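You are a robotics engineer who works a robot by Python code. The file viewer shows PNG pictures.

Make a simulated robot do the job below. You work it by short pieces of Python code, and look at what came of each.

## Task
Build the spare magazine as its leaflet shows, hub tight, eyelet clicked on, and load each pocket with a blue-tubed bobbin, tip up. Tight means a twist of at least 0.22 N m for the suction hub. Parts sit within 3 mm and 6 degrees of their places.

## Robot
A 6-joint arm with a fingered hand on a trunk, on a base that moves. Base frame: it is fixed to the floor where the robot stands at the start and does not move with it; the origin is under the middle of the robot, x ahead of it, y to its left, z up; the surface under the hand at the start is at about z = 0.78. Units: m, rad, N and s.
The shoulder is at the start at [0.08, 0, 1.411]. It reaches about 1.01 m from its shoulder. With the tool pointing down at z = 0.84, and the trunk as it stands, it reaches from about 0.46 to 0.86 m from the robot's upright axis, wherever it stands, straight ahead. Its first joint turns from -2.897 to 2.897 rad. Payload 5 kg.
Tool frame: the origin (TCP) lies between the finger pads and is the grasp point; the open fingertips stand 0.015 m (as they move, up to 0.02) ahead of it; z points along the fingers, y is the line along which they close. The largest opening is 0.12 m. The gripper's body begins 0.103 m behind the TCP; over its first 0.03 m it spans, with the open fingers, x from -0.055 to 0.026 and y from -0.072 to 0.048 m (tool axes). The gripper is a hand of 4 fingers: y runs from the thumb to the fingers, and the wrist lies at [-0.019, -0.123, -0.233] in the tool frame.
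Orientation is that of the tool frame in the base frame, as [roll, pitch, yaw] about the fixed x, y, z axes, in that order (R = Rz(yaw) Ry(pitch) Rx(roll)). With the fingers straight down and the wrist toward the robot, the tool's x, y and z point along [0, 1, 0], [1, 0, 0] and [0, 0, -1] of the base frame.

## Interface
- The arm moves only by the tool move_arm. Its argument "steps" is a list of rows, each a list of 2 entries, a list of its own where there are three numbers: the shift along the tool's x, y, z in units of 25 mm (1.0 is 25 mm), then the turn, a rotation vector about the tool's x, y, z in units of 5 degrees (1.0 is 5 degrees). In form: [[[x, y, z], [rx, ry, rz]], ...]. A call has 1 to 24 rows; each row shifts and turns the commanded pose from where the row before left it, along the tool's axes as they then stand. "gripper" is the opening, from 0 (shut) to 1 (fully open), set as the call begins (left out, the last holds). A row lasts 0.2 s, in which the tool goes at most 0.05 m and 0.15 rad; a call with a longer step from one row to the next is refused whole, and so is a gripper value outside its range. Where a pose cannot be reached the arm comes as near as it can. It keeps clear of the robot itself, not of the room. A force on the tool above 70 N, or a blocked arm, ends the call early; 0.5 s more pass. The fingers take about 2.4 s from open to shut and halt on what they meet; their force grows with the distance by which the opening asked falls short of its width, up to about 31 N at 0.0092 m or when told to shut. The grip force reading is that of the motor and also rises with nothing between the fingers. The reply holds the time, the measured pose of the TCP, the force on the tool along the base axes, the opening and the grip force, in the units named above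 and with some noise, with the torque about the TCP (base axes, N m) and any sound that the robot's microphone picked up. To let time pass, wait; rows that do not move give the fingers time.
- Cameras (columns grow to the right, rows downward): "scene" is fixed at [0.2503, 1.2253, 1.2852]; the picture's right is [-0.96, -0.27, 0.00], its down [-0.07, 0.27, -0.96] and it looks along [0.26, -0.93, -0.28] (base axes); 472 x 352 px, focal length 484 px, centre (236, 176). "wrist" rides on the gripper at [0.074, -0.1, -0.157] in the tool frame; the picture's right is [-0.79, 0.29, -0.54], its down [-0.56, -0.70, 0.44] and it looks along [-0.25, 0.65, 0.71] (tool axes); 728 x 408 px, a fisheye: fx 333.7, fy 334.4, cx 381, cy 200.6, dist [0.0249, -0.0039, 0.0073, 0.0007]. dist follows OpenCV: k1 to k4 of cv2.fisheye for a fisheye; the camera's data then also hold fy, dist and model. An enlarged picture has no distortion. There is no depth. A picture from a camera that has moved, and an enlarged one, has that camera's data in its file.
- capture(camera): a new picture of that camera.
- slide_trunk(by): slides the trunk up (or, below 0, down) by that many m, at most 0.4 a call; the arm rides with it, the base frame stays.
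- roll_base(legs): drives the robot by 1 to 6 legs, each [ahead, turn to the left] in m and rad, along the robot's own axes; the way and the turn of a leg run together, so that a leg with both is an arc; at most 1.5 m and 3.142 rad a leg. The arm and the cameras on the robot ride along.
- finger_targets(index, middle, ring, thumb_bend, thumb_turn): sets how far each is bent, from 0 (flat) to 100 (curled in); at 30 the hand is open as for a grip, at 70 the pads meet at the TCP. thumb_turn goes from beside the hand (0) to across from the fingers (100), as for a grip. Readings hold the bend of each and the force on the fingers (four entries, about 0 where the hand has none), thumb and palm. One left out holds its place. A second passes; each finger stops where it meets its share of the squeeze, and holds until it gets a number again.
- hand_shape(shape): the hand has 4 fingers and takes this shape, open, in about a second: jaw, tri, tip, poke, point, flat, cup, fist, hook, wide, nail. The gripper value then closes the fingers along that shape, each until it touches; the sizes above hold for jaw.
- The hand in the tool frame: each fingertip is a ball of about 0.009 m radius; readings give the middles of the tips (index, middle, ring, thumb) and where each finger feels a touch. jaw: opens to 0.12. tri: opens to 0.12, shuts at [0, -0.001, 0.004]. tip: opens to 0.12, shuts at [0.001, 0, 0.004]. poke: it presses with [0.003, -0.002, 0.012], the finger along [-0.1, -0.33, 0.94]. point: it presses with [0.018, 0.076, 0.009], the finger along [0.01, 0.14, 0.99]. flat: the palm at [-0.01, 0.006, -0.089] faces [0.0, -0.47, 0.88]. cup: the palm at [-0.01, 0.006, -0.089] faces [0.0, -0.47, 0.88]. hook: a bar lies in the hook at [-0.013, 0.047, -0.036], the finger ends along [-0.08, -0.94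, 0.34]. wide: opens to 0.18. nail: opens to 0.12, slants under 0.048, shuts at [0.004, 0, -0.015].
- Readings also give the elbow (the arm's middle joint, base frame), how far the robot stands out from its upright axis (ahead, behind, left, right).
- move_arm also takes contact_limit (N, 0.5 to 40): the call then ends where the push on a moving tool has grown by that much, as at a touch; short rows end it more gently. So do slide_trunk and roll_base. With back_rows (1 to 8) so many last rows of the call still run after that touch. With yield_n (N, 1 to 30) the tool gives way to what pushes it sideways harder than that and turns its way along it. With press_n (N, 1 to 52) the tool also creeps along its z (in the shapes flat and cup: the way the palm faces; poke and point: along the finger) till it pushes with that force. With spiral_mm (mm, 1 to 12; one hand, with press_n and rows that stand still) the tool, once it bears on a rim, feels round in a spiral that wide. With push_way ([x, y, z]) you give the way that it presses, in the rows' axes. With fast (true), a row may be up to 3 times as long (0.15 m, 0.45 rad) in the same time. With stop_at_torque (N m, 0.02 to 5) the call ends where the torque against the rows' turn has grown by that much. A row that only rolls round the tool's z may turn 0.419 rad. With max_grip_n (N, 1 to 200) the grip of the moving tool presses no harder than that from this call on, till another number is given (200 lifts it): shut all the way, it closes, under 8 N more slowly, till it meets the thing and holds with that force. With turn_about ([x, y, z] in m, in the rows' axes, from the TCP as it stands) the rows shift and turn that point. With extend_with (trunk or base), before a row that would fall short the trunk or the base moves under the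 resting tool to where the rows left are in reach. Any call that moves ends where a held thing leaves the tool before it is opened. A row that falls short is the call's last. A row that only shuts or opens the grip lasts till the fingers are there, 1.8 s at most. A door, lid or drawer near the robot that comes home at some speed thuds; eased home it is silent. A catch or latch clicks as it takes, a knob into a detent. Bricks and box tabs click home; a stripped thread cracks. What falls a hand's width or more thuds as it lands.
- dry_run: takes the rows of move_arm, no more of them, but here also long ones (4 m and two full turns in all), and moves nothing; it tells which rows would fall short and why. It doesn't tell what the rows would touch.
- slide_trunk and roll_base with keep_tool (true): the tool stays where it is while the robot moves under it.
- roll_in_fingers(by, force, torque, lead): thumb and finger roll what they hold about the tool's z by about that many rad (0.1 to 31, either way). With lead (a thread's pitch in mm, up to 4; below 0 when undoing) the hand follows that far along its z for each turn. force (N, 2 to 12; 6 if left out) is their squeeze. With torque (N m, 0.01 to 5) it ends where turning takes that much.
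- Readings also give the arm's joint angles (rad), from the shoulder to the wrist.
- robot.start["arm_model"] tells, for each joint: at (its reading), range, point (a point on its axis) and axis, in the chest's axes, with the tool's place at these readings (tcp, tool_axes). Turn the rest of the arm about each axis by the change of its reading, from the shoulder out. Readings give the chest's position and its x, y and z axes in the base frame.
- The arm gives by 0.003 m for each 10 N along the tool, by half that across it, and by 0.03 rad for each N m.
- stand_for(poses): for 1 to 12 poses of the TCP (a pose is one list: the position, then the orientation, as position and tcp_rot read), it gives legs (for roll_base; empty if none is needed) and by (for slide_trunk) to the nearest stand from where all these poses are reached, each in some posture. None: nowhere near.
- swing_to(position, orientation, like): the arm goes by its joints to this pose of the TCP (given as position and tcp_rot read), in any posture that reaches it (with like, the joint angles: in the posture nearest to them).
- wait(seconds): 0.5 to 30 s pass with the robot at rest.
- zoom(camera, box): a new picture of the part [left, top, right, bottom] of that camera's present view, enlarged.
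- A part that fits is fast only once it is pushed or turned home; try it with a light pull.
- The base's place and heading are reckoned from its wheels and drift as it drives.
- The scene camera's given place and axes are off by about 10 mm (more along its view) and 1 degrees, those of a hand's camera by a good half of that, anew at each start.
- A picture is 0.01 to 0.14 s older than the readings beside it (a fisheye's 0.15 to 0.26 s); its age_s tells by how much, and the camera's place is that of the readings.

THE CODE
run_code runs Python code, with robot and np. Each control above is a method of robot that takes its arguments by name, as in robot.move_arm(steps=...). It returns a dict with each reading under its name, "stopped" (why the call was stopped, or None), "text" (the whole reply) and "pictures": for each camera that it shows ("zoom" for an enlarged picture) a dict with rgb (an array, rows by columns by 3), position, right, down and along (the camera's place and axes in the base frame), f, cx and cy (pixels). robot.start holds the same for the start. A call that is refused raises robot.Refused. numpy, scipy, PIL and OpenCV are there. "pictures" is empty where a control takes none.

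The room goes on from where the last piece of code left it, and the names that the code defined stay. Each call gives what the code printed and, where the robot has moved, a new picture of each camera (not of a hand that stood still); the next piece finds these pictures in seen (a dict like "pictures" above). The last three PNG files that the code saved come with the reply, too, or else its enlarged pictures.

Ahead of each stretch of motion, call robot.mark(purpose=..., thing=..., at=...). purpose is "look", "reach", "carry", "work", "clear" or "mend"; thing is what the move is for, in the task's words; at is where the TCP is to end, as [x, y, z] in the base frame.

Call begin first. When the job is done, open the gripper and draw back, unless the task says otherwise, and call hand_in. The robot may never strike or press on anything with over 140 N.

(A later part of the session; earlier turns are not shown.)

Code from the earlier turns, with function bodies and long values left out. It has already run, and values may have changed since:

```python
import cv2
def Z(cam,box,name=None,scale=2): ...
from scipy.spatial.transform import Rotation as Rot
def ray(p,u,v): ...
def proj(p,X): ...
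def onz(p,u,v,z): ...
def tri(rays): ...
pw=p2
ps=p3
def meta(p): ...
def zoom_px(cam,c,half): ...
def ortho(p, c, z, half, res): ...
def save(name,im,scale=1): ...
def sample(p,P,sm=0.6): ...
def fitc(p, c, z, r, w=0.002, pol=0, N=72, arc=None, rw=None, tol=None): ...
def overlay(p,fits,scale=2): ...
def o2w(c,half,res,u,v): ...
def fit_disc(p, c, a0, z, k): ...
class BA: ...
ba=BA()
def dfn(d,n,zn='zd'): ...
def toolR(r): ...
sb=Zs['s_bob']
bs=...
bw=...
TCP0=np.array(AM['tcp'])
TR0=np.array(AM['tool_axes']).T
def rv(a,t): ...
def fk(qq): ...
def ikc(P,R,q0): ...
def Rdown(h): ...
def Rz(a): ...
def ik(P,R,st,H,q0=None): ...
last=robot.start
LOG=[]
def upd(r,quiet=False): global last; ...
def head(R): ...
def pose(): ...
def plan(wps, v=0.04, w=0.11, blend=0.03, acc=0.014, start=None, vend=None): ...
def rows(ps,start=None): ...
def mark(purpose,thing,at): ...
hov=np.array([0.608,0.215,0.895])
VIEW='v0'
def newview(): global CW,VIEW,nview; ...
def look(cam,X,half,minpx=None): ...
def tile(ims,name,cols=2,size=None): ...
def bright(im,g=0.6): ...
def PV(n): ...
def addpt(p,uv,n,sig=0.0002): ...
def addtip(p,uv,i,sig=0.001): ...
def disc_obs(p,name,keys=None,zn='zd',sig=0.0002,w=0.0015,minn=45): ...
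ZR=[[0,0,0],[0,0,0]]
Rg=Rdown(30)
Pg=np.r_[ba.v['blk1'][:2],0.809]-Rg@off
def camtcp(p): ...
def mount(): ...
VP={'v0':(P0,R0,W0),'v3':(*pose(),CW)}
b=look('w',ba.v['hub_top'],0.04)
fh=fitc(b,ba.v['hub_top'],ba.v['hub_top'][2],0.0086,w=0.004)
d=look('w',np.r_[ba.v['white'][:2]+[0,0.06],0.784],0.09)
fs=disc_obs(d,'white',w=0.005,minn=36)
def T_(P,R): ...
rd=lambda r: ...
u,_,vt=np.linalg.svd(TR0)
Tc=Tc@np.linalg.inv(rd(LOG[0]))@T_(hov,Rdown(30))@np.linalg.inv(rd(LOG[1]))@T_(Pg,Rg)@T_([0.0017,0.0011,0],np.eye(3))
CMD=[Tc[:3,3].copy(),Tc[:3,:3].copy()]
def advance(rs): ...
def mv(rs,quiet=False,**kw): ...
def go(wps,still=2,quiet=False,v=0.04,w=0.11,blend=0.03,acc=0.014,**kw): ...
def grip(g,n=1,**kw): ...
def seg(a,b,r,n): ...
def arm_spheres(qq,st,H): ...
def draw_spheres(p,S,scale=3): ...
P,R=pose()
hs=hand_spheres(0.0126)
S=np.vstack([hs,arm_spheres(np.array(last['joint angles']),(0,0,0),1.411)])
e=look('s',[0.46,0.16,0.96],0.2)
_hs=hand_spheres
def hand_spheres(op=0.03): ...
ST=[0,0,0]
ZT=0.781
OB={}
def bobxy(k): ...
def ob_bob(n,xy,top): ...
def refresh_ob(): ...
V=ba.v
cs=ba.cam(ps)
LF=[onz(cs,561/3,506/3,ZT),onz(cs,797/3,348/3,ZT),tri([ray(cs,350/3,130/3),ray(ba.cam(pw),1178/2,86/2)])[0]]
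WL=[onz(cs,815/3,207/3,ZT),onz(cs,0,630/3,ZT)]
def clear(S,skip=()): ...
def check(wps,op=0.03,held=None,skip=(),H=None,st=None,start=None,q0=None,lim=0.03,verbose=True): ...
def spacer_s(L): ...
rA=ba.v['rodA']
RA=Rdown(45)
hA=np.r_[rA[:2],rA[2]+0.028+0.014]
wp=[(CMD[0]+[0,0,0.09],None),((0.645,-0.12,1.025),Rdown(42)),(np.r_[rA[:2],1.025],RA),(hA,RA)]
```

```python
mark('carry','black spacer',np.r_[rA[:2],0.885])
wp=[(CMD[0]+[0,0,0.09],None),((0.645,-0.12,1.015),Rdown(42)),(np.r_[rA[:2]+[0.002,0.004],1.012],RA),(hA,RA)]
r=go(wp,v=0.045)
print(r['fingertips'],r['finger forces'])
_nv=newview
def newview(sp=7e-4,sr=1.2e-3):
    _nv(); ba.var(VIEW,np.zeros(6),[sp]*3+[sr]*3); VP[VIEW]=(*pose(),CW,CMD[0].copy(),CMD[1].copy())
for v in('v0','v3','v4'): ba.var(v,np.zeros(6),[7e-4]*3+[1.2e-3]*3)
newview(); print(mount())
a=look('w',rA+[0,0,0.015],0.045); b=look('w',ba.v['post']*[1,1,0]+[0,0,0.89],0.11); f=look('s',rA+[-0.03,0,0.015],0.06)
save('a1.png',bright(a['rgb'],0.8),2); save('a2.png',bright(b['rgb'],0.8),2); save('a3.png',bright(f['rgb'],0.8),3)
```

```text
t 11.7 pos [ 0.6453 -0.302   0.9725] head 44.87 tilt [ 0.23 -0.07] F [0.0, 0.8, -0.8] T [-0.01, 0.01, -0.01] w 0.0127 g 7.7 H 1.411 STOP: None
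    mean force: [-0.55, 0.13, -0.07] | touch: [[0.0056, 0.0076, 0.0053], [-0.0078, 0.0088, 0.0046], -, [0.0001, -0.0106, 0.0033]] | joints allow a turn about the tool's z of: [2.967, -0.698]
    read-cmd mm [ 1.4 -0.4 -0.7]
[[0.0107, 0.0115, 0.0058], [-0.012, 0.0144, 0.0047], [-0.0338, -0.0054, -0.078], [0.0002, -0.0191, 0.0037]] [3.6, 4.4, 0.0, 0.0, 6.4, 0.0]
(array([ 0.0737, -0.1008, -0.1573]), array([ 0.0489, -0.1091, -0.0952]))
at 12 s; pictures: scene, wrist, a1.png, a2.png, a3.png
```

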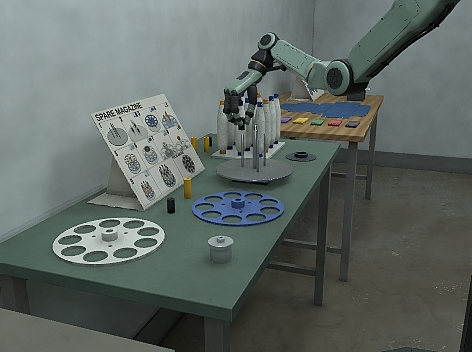

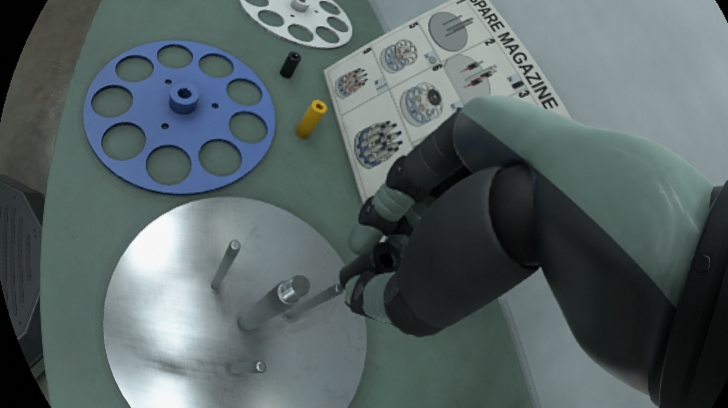

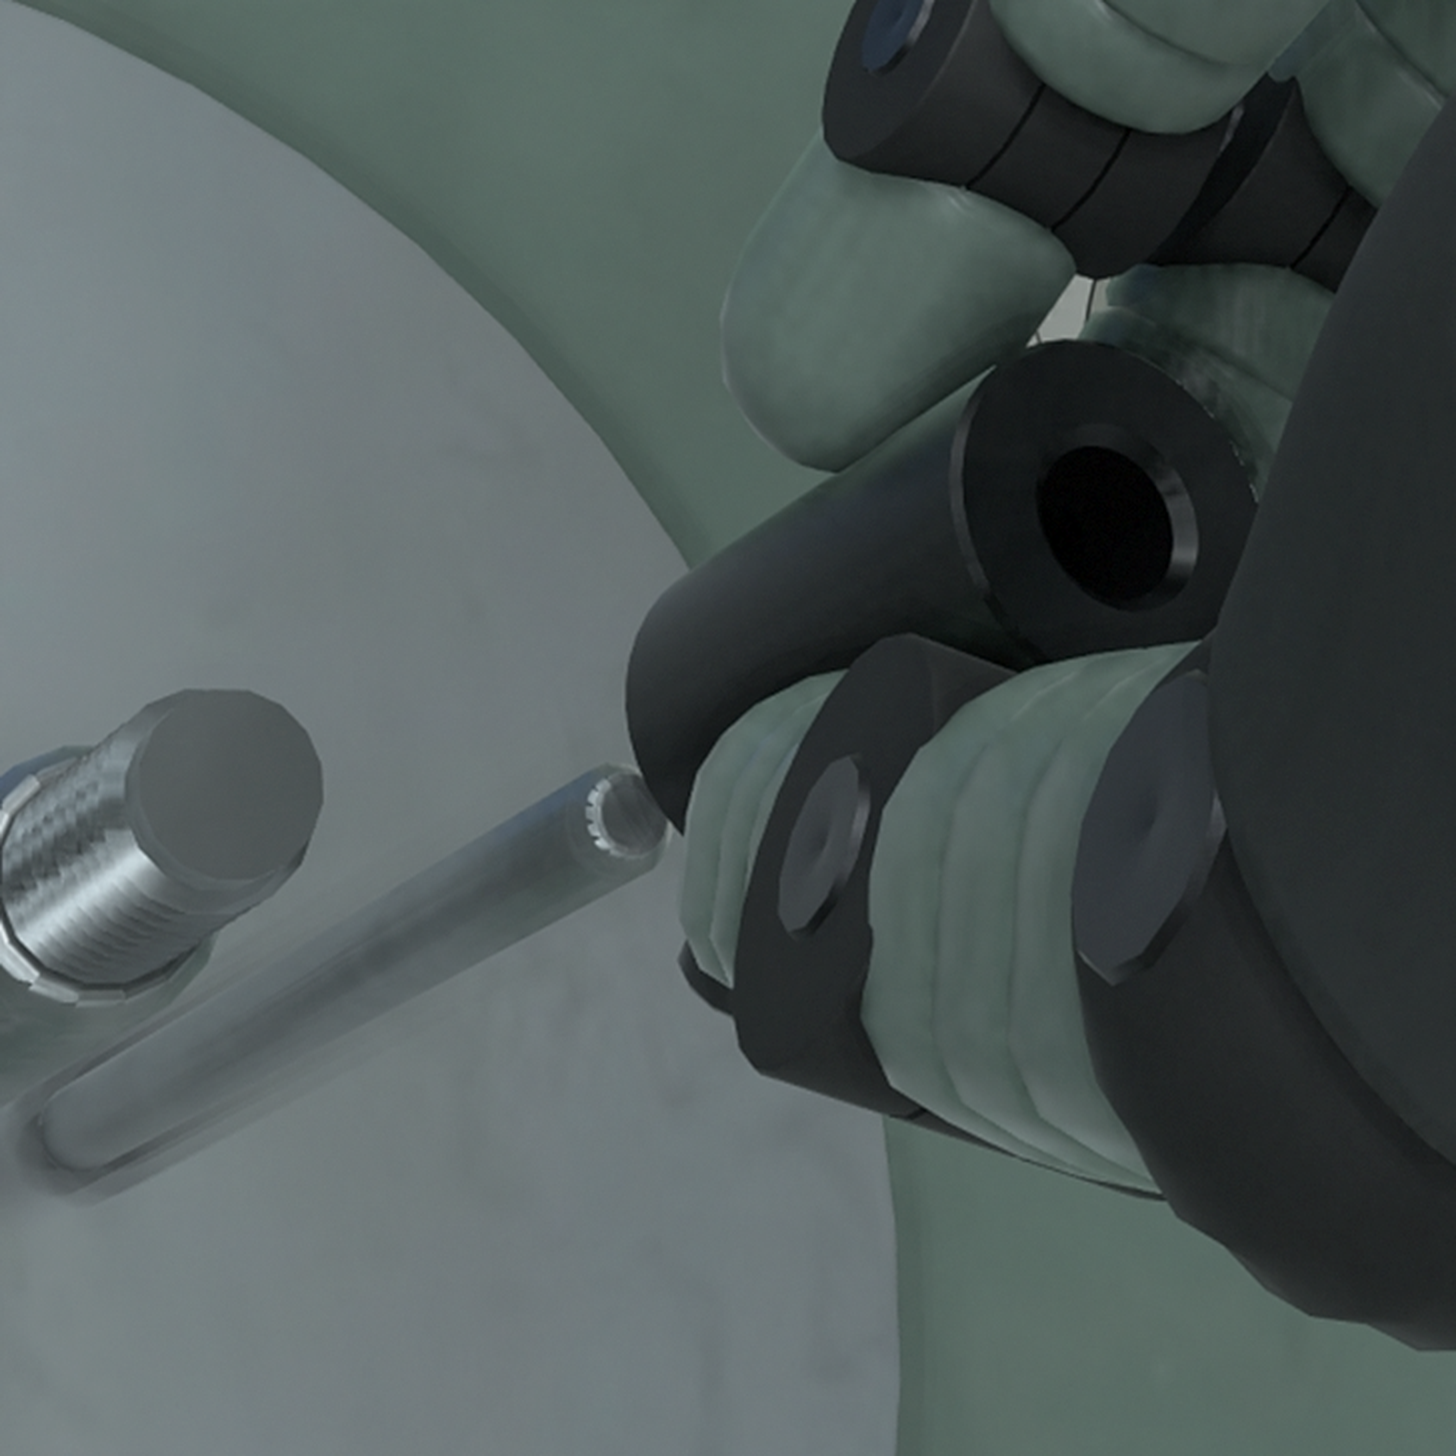

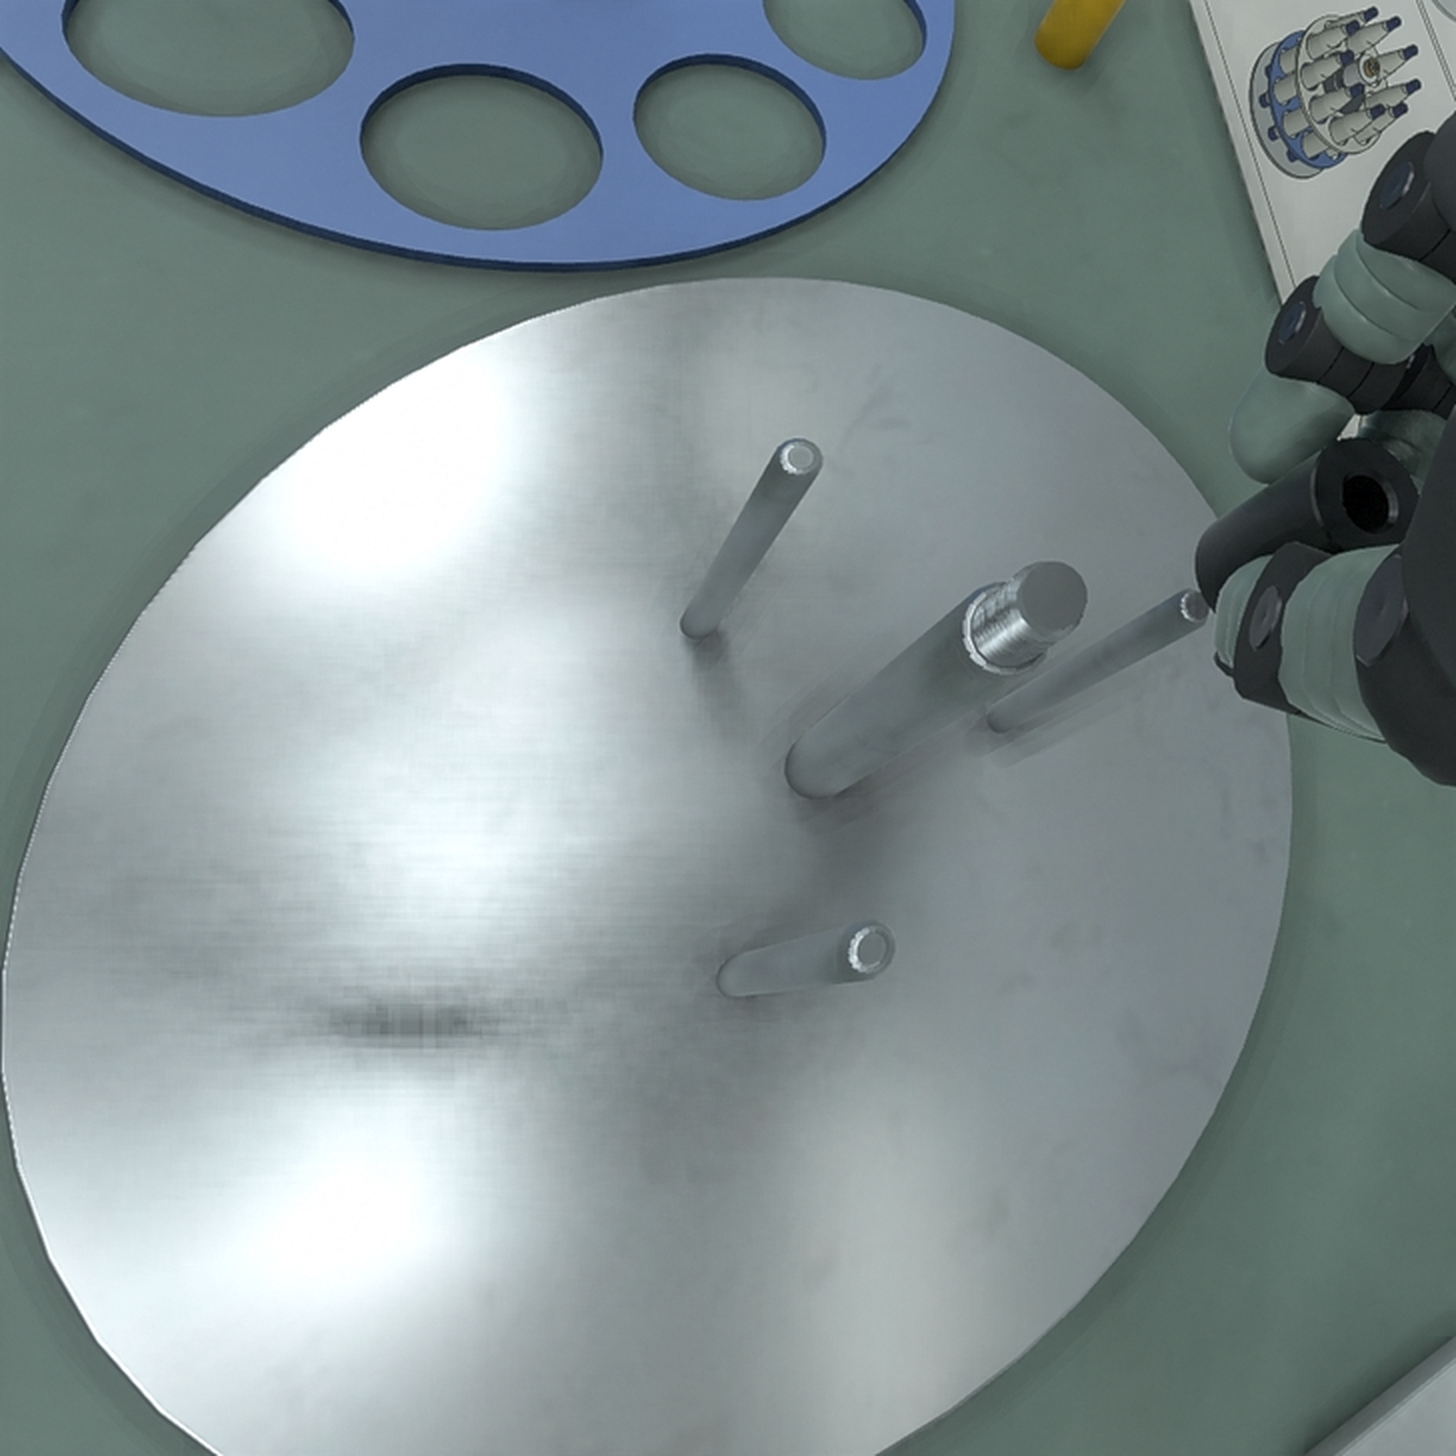

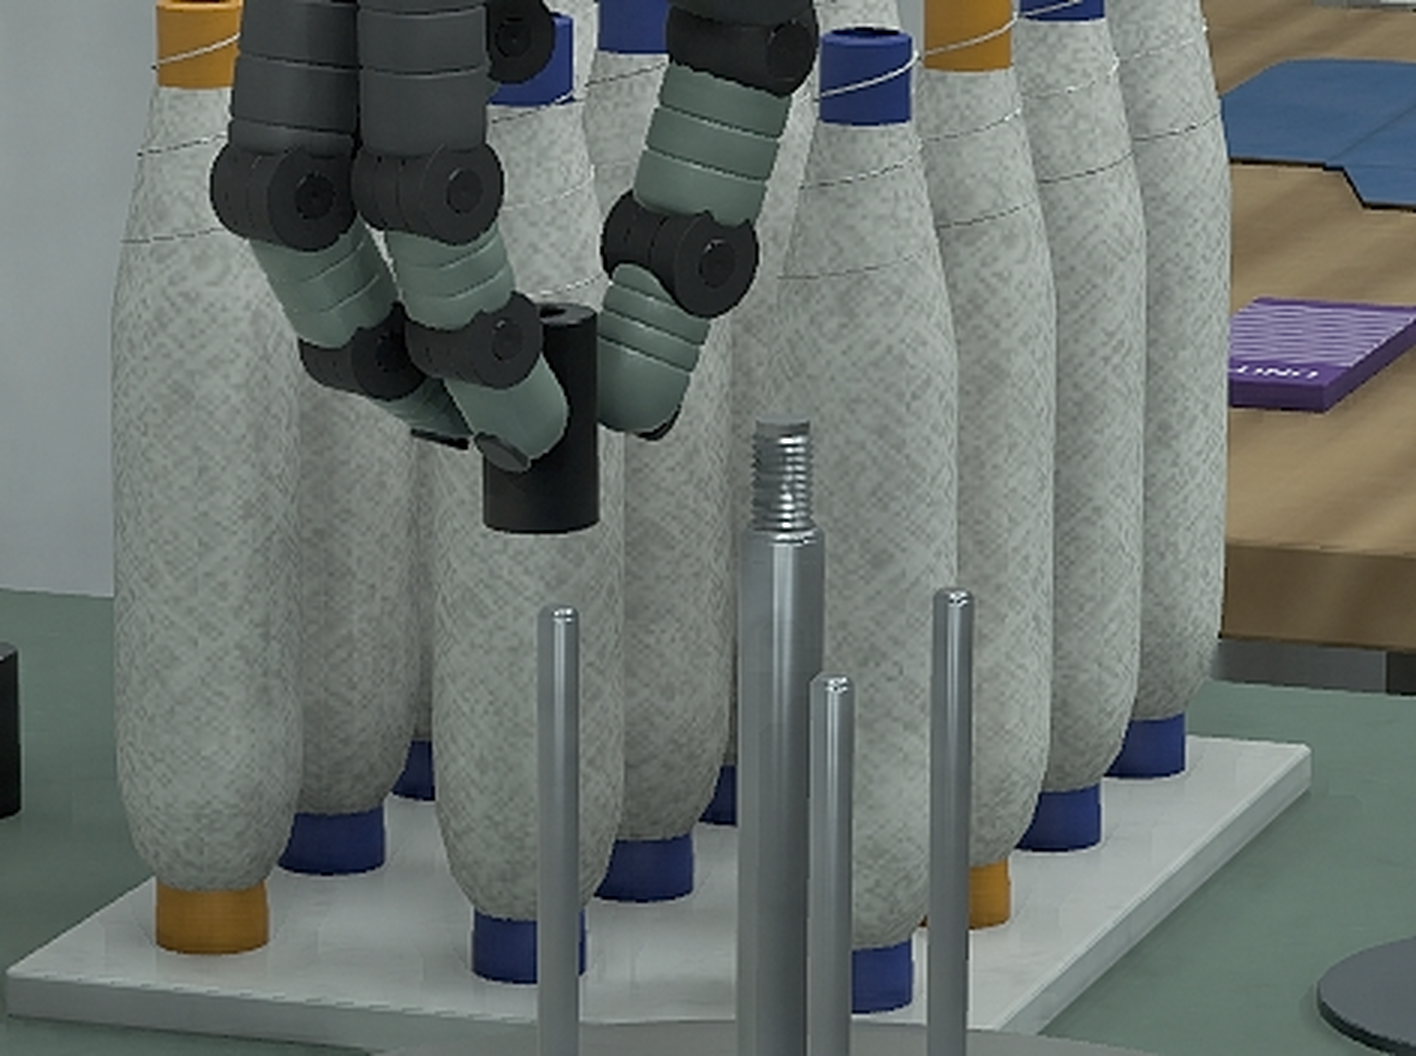

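```python
print(VIEW)
addpt(a,(631/2,813/2),'rodA',0.00012); addpt(a,(226/2,785/2),'post',0.00012)
addpt(b,(798/2,457/2),'rodB'); addpt(b,(871/2,948/2),'rodC')
for n,uv in dict(rodA=(558.5,608),rodB=(832,679),rodC=(953,592),post=(783,422)).items(): addpt(f,np.array(uv)/3,n,0.00025)
ba.var('mag',[0.6,-0.296,-0.12]); ba.var('zr',[0.93]); ba.var('zpl',[0.81])
def rodxy(V,i): a=V['mag'][2]+i*2*np.pi/3; return V['mag'][:2]+V['disc'][0]*np.array([np.cos(a),np.sin(a)])
for i,n in enumerate(('rodA','rodB','rodC')):
    ba.obs.append(dict(t='fn',fn=lambda V,i=i,n=n:(V[n]-np.r_[rodxy(V,i),V['zr'][0]])/5e-5,name='link'+n))
ba.obs.append(dict(t='fn',fn=lambda V:(V['post'][:2]-V['mag'][:2])/5e-5,name='linkpost'))
for i,uv in enumerate([(1003,718),(698,624),(735,979)]): ba.add_p(b,np.array(uv)/2,lambda V,i=i:np.r_[rodxy(V,i),V['zpl'][0]],0.0004,'rodbase')
ba.add_p(b,(816/2,769/2),lambda V:np.r_[V['mag'][:2],V['zpl'][0]],0.0004,'postbase')
ba.solve(3)
d=look('w',np.r_[ba.v['blue'][:2],0.787],0.13); fs=disc_obs(d,'blue',w=0.003); print(len(fs))
d2=look('w',np.r_[ba.v['white'][:2],0.787],0.13); fs2=disc_obs(d2,'white',w=0.004,minn=36); print(len(fs2))
y1=look('w',(ba.v['yel1']+ba.v['blk2'])/2,0.07)
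ba.solve(3); ba.show('dS','dW','v0','v3','v4',VIEW,'zd','zt','disc','mag','zr','zpl','post','blue','blk2')
def held_fit(a,uv_top,f,uv_top_s,uv_bot_s,L):
    a=ba.cam(a); f=ba.cam(f)
    top,e=tri([ray(a,*uv_top),ray(f,*uv_top_s)]); print('top',top,e)
    az=np.degrees(np.arctan2(*(a['position']-top)[1::-1]))
    fb=fitc(a,top,top[2]-L+0.0003,0.011,pol=1,arc=(az-80,az+10),w=0.002,rw=0.0001); print('bottom (wrist)',fb['c'],fb['r'],fb['rms'])
    bot,e=tri([ray(a,*proj(a,np.r_[fb['c'],fb['z']])),ray(f,*uv_bot_s)]); print('bot',bot,e,'L',np.linalg.norm(top-bot))
    return top,bot,fb
top,bot,fb=held_fit(a,(1113/2,514/2),f,(541/3,315/3),(541/3,523/3),0.04)
print('rodA-bot',(ba.v['rodA']-bot)*1000,'in tool',CMD[1].T@(top-CMD[0]))
tile([overlay(a,[fb],1),overlay(d,fs,1),overlay(d2,fs2,1),bright(y1['rgb'])],'a1.png')
```

```text
v5
chi2 80.1 nobs 144 worst [('postbase', 3.1), ('postw', 2.6), ('rodbase', 2.1), ('rodAs', 1.8), ('blk1top', 1.8), ('thumb_w', 1.7)]
12
12
chi2 93.0 nobs 168 worst [('postw', 3.3), ('postbase', 3.1), ('rodbase', 2.3), ('rodAs', 1.9), ('thumb_w', 1.9), ('blk1top', 1.8)]
dS [ 0.0038  0.0024  0.0126 -0.0257  0.0043  0.0054] +- [0.0021 0.0012 0.0022 0.0006 0.0015 0.0007]
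dW [0.006  0.0041 0.0001 0.0042 0.0001 0.0002] +- [0.0009 0.001  0.0011 0.0012 0.0011 0.0014]
v0 [-0.0005  0.0006  0.0004 -0.0003  0.0002  0.0004] +- [0.0006 0.0005 0.0005 0.0009 0.0009 0.0007]
v3 [-0.0002  0.0003 -0.0003 -0.0002  0.     -0.0004] +- [0.0004 0.0004 0.0005 0.001  0.0009 0.0008]
v4 [ 0.0005 -0.0006 -0.0002 -0.0003 -0.0001 -0.0007] +- [0.0004 0.0005 0.0005 0.0011 0.001  0.0008]
v5 [ 0.0003 -0.0001 -0.0002  0.0013 -0.0002  0.0002] +- [0.0006 0.0006 0.0004 0.0008 0.0008 0.0007]
zd [0.7869] +- [0.001]
zt [0.7814] +- [0.001]
disc [0.044  0.0049 0.094  0.0273] +- [0.0001 0.     0.0001 0.    ]
mag [ 0.5994 -0.3024 -0.0813] +- [0.001  0.001  0.0026]
zr [0.9286] +- [0.001]
zpl [0.8157] +- [0.0014]
post [ 0.5994 -0.3024  0.9668] +- [0.001 0.001 0.001]
blue [ 0.5825 -0.0201 -0.0821] +- [0.0008 0.001  0.0017]
blk2 [0.7531 0.0564 0.8207] +- [0.0008 0.0009 0.001 ]
top [ 0.6463 -0.3042  0.9847] [np.float64(0.1), np.float64(0.1)]
bottom (wrist) [ 0.6465 -0.3046] 0.010952640328032308 2.3789538335509277e-05
bot [ 0.6464 -0.3046  0.9451] [np.float64(0.0), np.float64(0.0)] L 0.03958180848180647
rodA-bot [ -3.0468  -1.3567 -16.4612] in tool [-0.0035 -0.0001 -0.0115]
at 12 s; pictures: a1.png
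```

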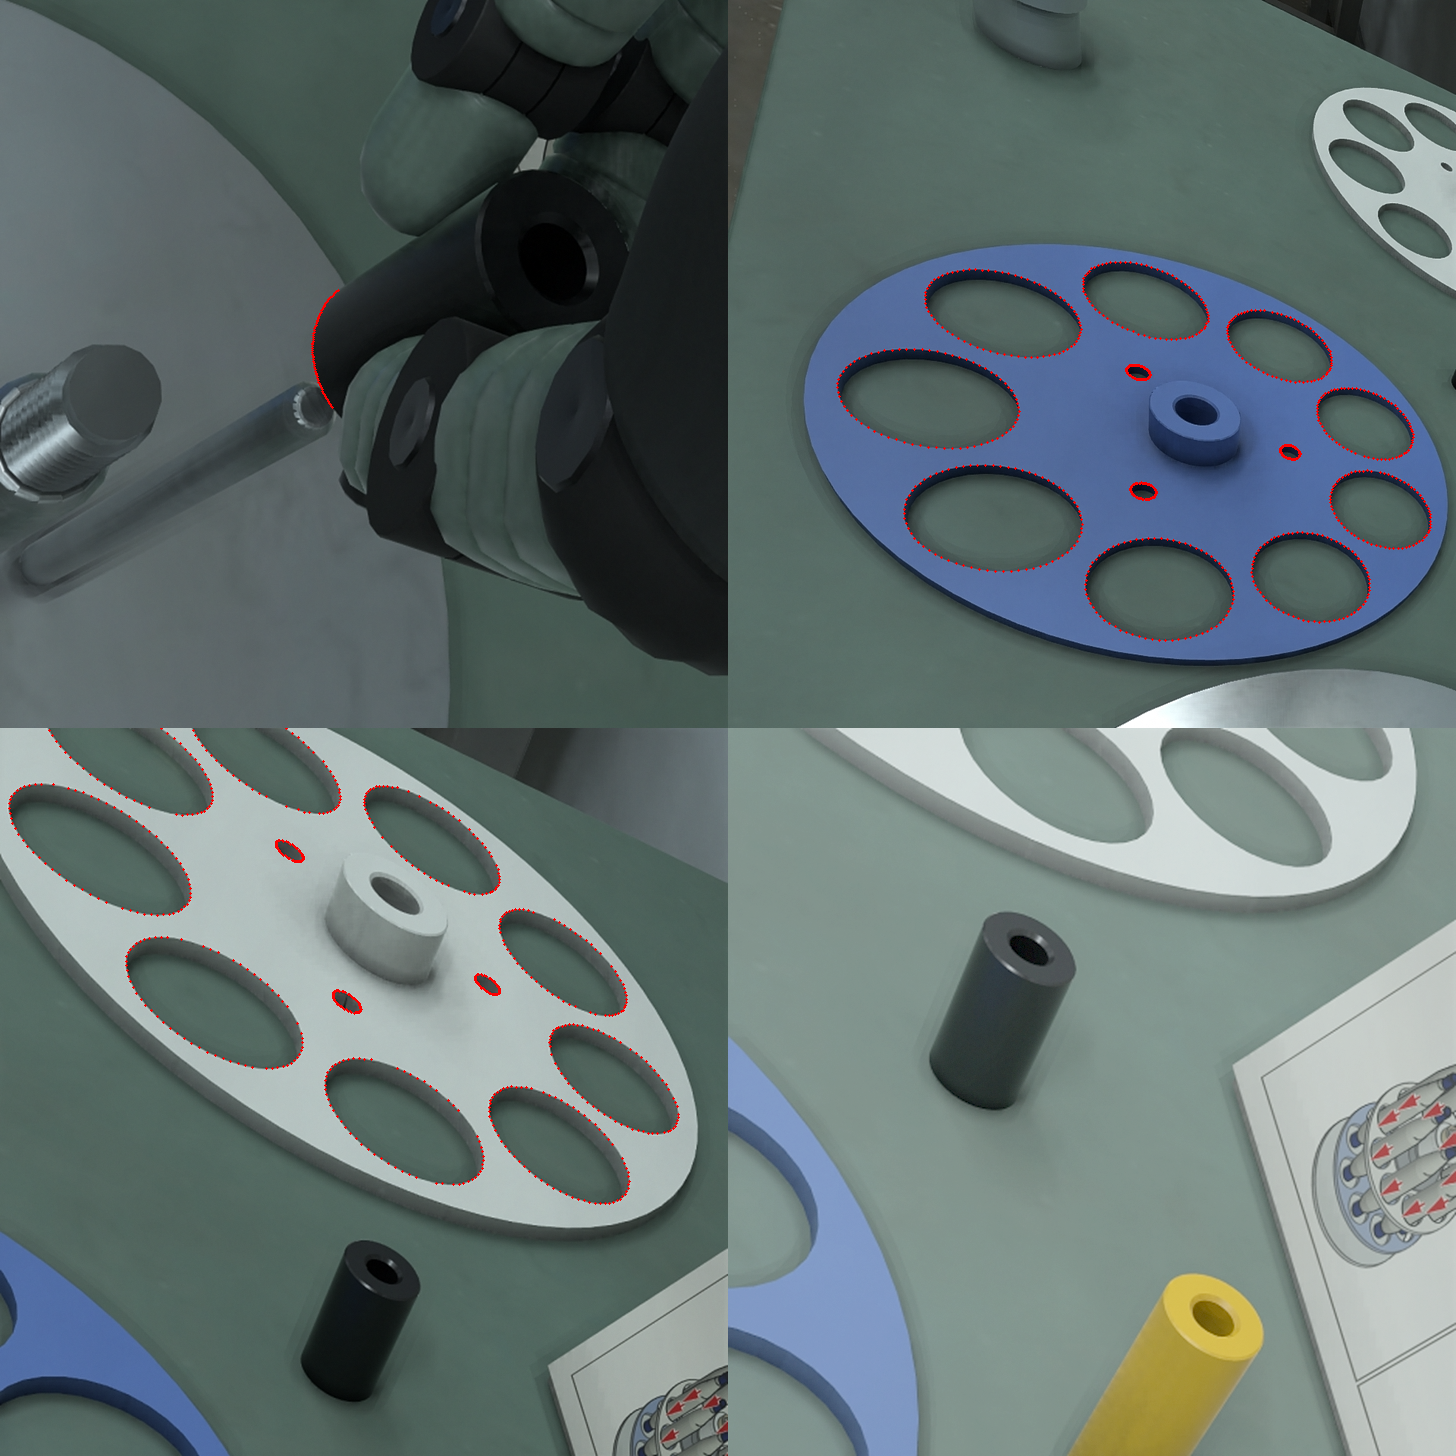

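```python
addpt(y1,(1030-728,949-728),'blk2',0.0002); addpt(y1,(1213-728,1317-728),'yel1',0.0002)
dl=ba.v['rodA']-bot
r=go([(CMD[0]+[dl[0],dl[1],-0.006],None),(CMD[0]+[dl[0],dl[1],dl[2]+0.004],None)],v=0.008,acc=0.004,blend=0.003)
newview(); rA=ba.v['rodA']
a=look('w',rA+[0,0,0.015],0.045); b=look('w',ba.v['post']*[1,1,0]+[0,0,0.91],0.075); f=look('s',rA+[-0.03,0,0.015],0.06)
tile([bright(a['rgb'],0.8),bright(b['rgb'],0.8)],'a1.png'); save('a3.png',bright(f['rgb'],0.8),3)
print(proj(a,ba.v['post']),proj(b,ba.v['rodB']),proj(b,ba.v['rodC']))
```

```text
t 13.0 pos [ 0.6405 -0.3035  0.9603] head 44.87 tilt [ 0.15 -0.15] F [-0.4, 0.1, -0.2] T [-0.03, 0.01, 0.02] w 0.0126 g 7.8 H 1.411 STOP: None
    mean force: [-0.01, -0.32, -0.16] | touch: [[0.0071, 0.0075, 0.0051], [-0.0086, 0.009, 0.0055], -, [-0.0003, -0.0109, 0.0032]] | joints allow a turn about the tool's z of: [2.967, -0.698]
    read-cmd mm [-0.4 -0.5 -0.4]
[139.0534 344.0274] [334.5729 132.2298] [391.7564 485.9061]
at 13 s; pictures: scene, wrist, a1.png, a3.png
```

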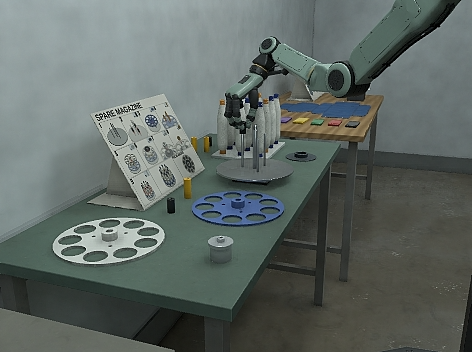

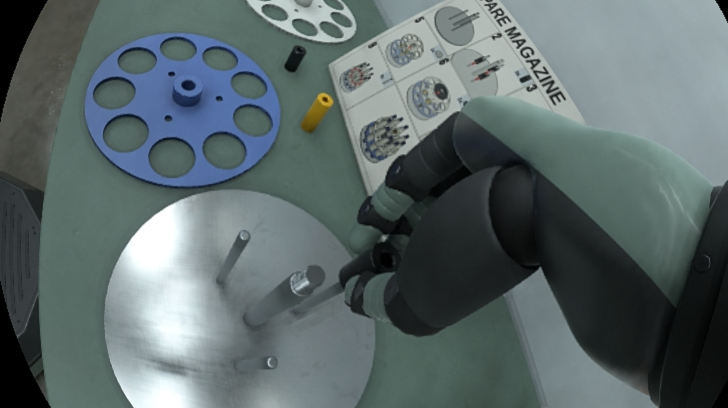

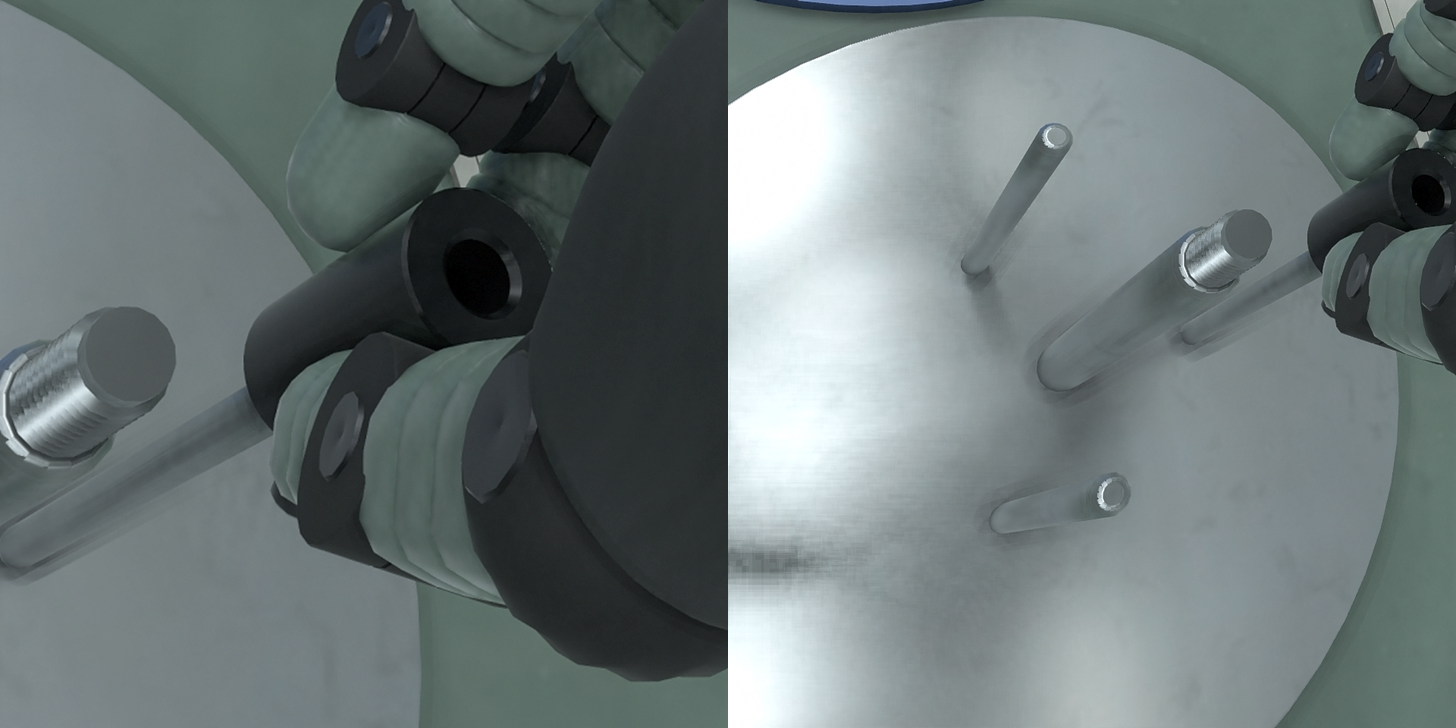

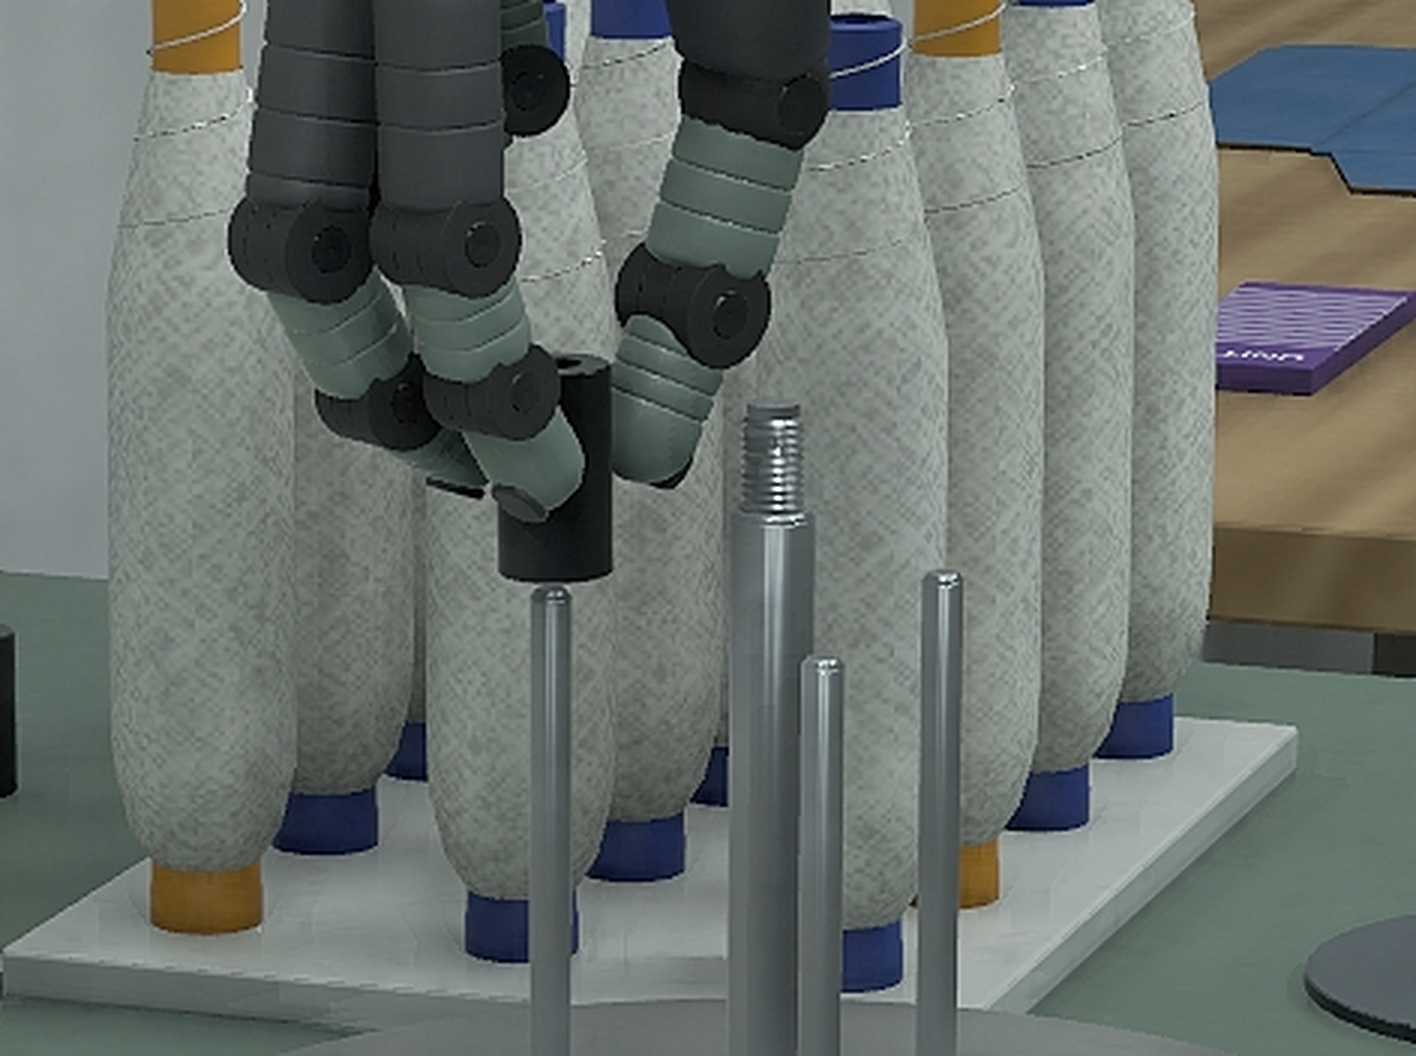

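```python
addpt(a,(129,355),'post',0.00012); addpt(b,(1055-728,136),'rodB'); addpt(b,(1113-728,493),'rodC')
ba.solve(2); d=look('w',np.r_[ba.v['blue'][:2],0.787],0.13); fs=disc_obs(d,'blue',w=0.003); ba.solve(2); ba.show(VIEW,'mag')
top,bot,fb=held_fit(a,(481,272),f,(555/3,365/3),(555/3,572/3),0.04)
dl=ba.v['rodA']-bot; print('rodA-bot',dl*1000,'in tool',CMD[1].T@(top-CMD[0]))
```

```text
chi2 102.5 nobs 173 worst [('postw', 3.3), ('postbase', 3.1), ('rodbase', 2.4), ('rodB_wv6', 1.9), ('rodAs', 1.9), ('thumb_w', 1.9)]
chi2 101.2 nobs 185 worst [('postw', 3.3), ('postbase', 3.1), ('rodbase', 2.4), ('blk1top', 1.9), ('rodAs', 1.9), ('thumb_w', 1.9)]
v6 [ 0.0007  0.0004 -0.0001  0.0005 -0.0013 -0.0006] +- [0.0005 0.0005 0.0004 0.0008 0.0008 0.0007]
mag [ 0.5992 -0.3027 -0.0821] +- [0.001  0.001  0.0023]
top [ 0.6421 -0.3054  0.972 ] [np.float64(0.2), np.float64(0.2)]
bottom (wrist) [ 0.6422 -0.3059] 0.01087668716899383 2.2757337276126057e-05
bot [ 0.6422 -0.3059  0.9322] [np.float64(0.1), np.float64(0.1)] L 0.03985687830191664
rodA-bot [ 0.8819 -0.4942 -3.6969] in tool [-0.0026 -0.0008 -0.0113]
at 13 s; pictures: 074_zoom.png
```

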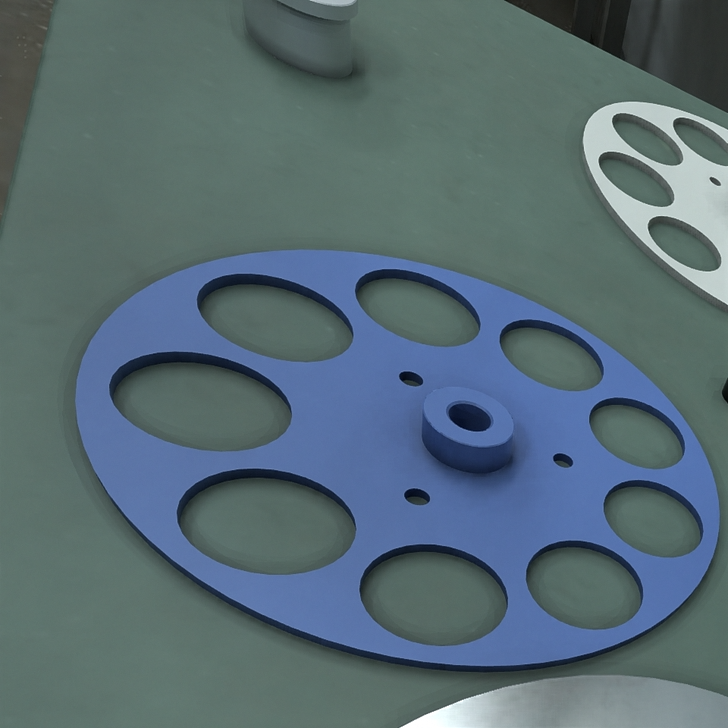

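```python
Pin=CMD[0]+[dl[0],dl[1],0]
mark('carry','black spacer',np.r_[Pin[:2],0.885])
r=go([(Pin+[0,0,-0.003],None),(np.r_[Pin[:2],0.885],None)],v=0.005,acc=0.003,blend=0.001,still=0,contact_limit=4)
print(r['fingertips'],r['finger forces'])
newview(); f=look('s',rA+[-0.03,0,-0.02],0.075); save('a3.png',bright(f['rgb'],0.8),2)
```

```text
t 16.8 pos [ 0.6415 -0.3033  0.8857] head 44.87 tilt [ 0.23 -0.07] F [0.0, -0.3, -0.6] T [-0.02, 0.0, 0.02] w 0.0126 g 7.5 H 1.411 STOP: None
    touch: [[0.0074, 0.0065, 0.0047], [-0.0077, 0.0089, 0.0047], -, [-0.0005, -0.0112, 0.0034]] | joints allow a turn about the tool's z of: [3.316, -0.349]
    read-cmd mm [-0.2  0.2  0.7]
[[0.0124, 0.0121, 0.005], [-0.012, 0.0144, 0.0047], [-0.0338, -0.0054, -0.078], [0.0002, -0.019, 0.0027]] [2.8, 4.2, 0.1, 0.0, 6.2, 0.0]
at 17 s; pictures: scene, wrist, a3.png
```

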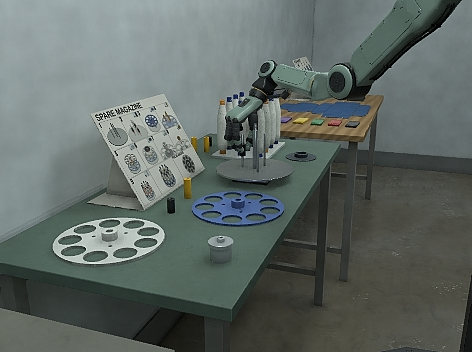

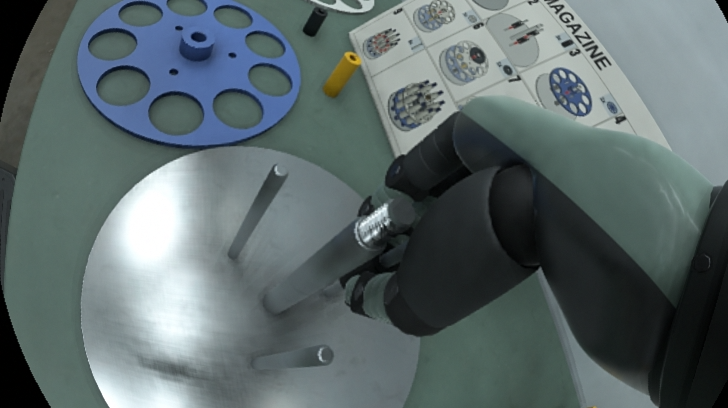

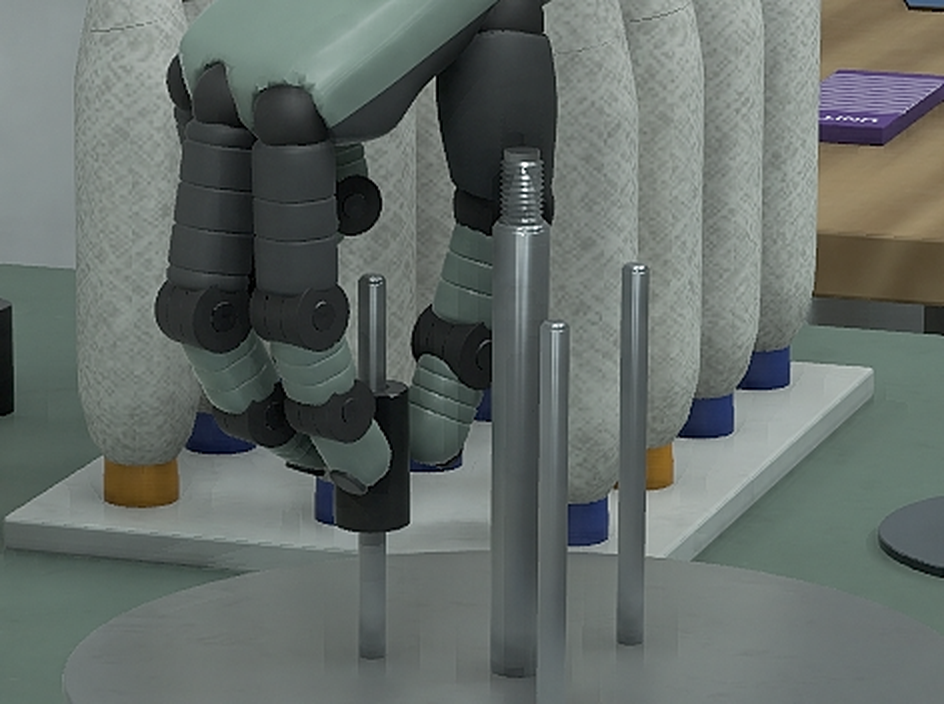

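```python
ba.solve(2); refresh_ob(); OFF=np.array([-0.0015,-0.0008,0])
Rg=Rdown(-10); Pg=np.r_[ba.v['blk2'][:2],ba.v['blk2'][2]-0.012]-Rg@OFF
wp=[(np.r_[CMD[0][:2]+[0.002,0],1.01],None),((0.72,-0.06,0.98),Rdown(5)),(Pg+[0,0,0.08],Rg),(Pg,Rg)]
qq,best,e,mg=check(wp,0.038)
mark('clear','black spacer',wp[0][0])
grip(0.3,2)
mark('reach','black spacer',Pg)
r=go(wp,v=0.045,gripper=0.33)
newview(); X=ba.v['blk2']
a=look('w',X-[0,0,0.012],0.04); f=look('s',[0.6,-0.3,0.87],0.09)
def stand_fit(a,n,L,rad=0.011,w=0.003,pol=1):
    X=ba.v[n]; az=np.degrees(np.arctan2(*(a['position']-X)[1::-1]))
    fb=fitc(a,X,X[2]-L+0.0003,rad,pol=pol,arc=(az-70,az+70),w=w,rw=0.0002)
    fh=fitc(a,X,X[2],rad-0.0002,pol=0,w=w,rw=0.0003,arc=(az-100,az+230))
    print('bottom',fb['c'],round(fb['r'],5),'top',fh['c'],round(fh['r'],5),'model',X)
    return fb,fh
fb,fh=stand_fit(a,'blk2',0.04)
print('in tool: cmd',CMD[1].T@(np.r_[fb['c'],X[2]]-CMD[0]),'read',pose()[1].T@(np.r_[fb['c'],X[2]]-pose()[0]))
tile([bright(overlay(a,[fb,fh],1)),cv2.resize(f['rgb'],None,fx=1.5,fy=1.5)],'a1.png')
```

```text
chi2 101.0 nobs 185 worst [('postw', 3.3), ('postbase', 3.1), ('rodbase', 2.4), ('blk1top', 1.9), ('rodAs', 1.9), ('thumb_w', 1.9)]
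ik err 0.0001 margin 0.18 q_end [-0.11  0.45  0.    1.18 -0.2  -1.01  0.33] {'blk2': 5, 'post': 6, 'table': 11, 'rodA': 12, 'rodC': 23}
t 18.4 pos [ 0.6415 -0.3032  0.8858] head 44.87 tilt [ 0.15 -0.15] F [-0.3, 0.4, 0.0] T [0.01, -0.01, 0.04] w 0.0348 g 0.0 H 1.411 STOP: None
    mean force: [-0.17, 0.01, -0.07] | joints allow a turn about the tool's z of: [3.316, -0.349]
    read-cmd mm [-0.2  0.3  0.8]
t 22.5 pos [0.7557 0.0574 0.8056] head -10.13 tilt [ 0.1  -0.11] F [0.1, 0.1, 0.1] T [-0.03, 0.0, -0.01] w 0.0381 g 0.0 H 1.411 STOP: None
    mean force: [0.32, -0.2, -0.3] | joints allow a turn about the tool's z of: [1.047, -1.222]
    read-cmd mm [ 1.2  0.2 -2.8]
bottom [0.7533 0.0551] 0.01107 top [0.753  0.0555] 0.01099 model [0.7534 0.0558 0.8204]
in tool: cmd [-0.0022 -0.0008 -0.012 ] read [-0.0026 -0.0019 -0.0148]
at 23 s; pictures: scene, wrist, a1.png
```

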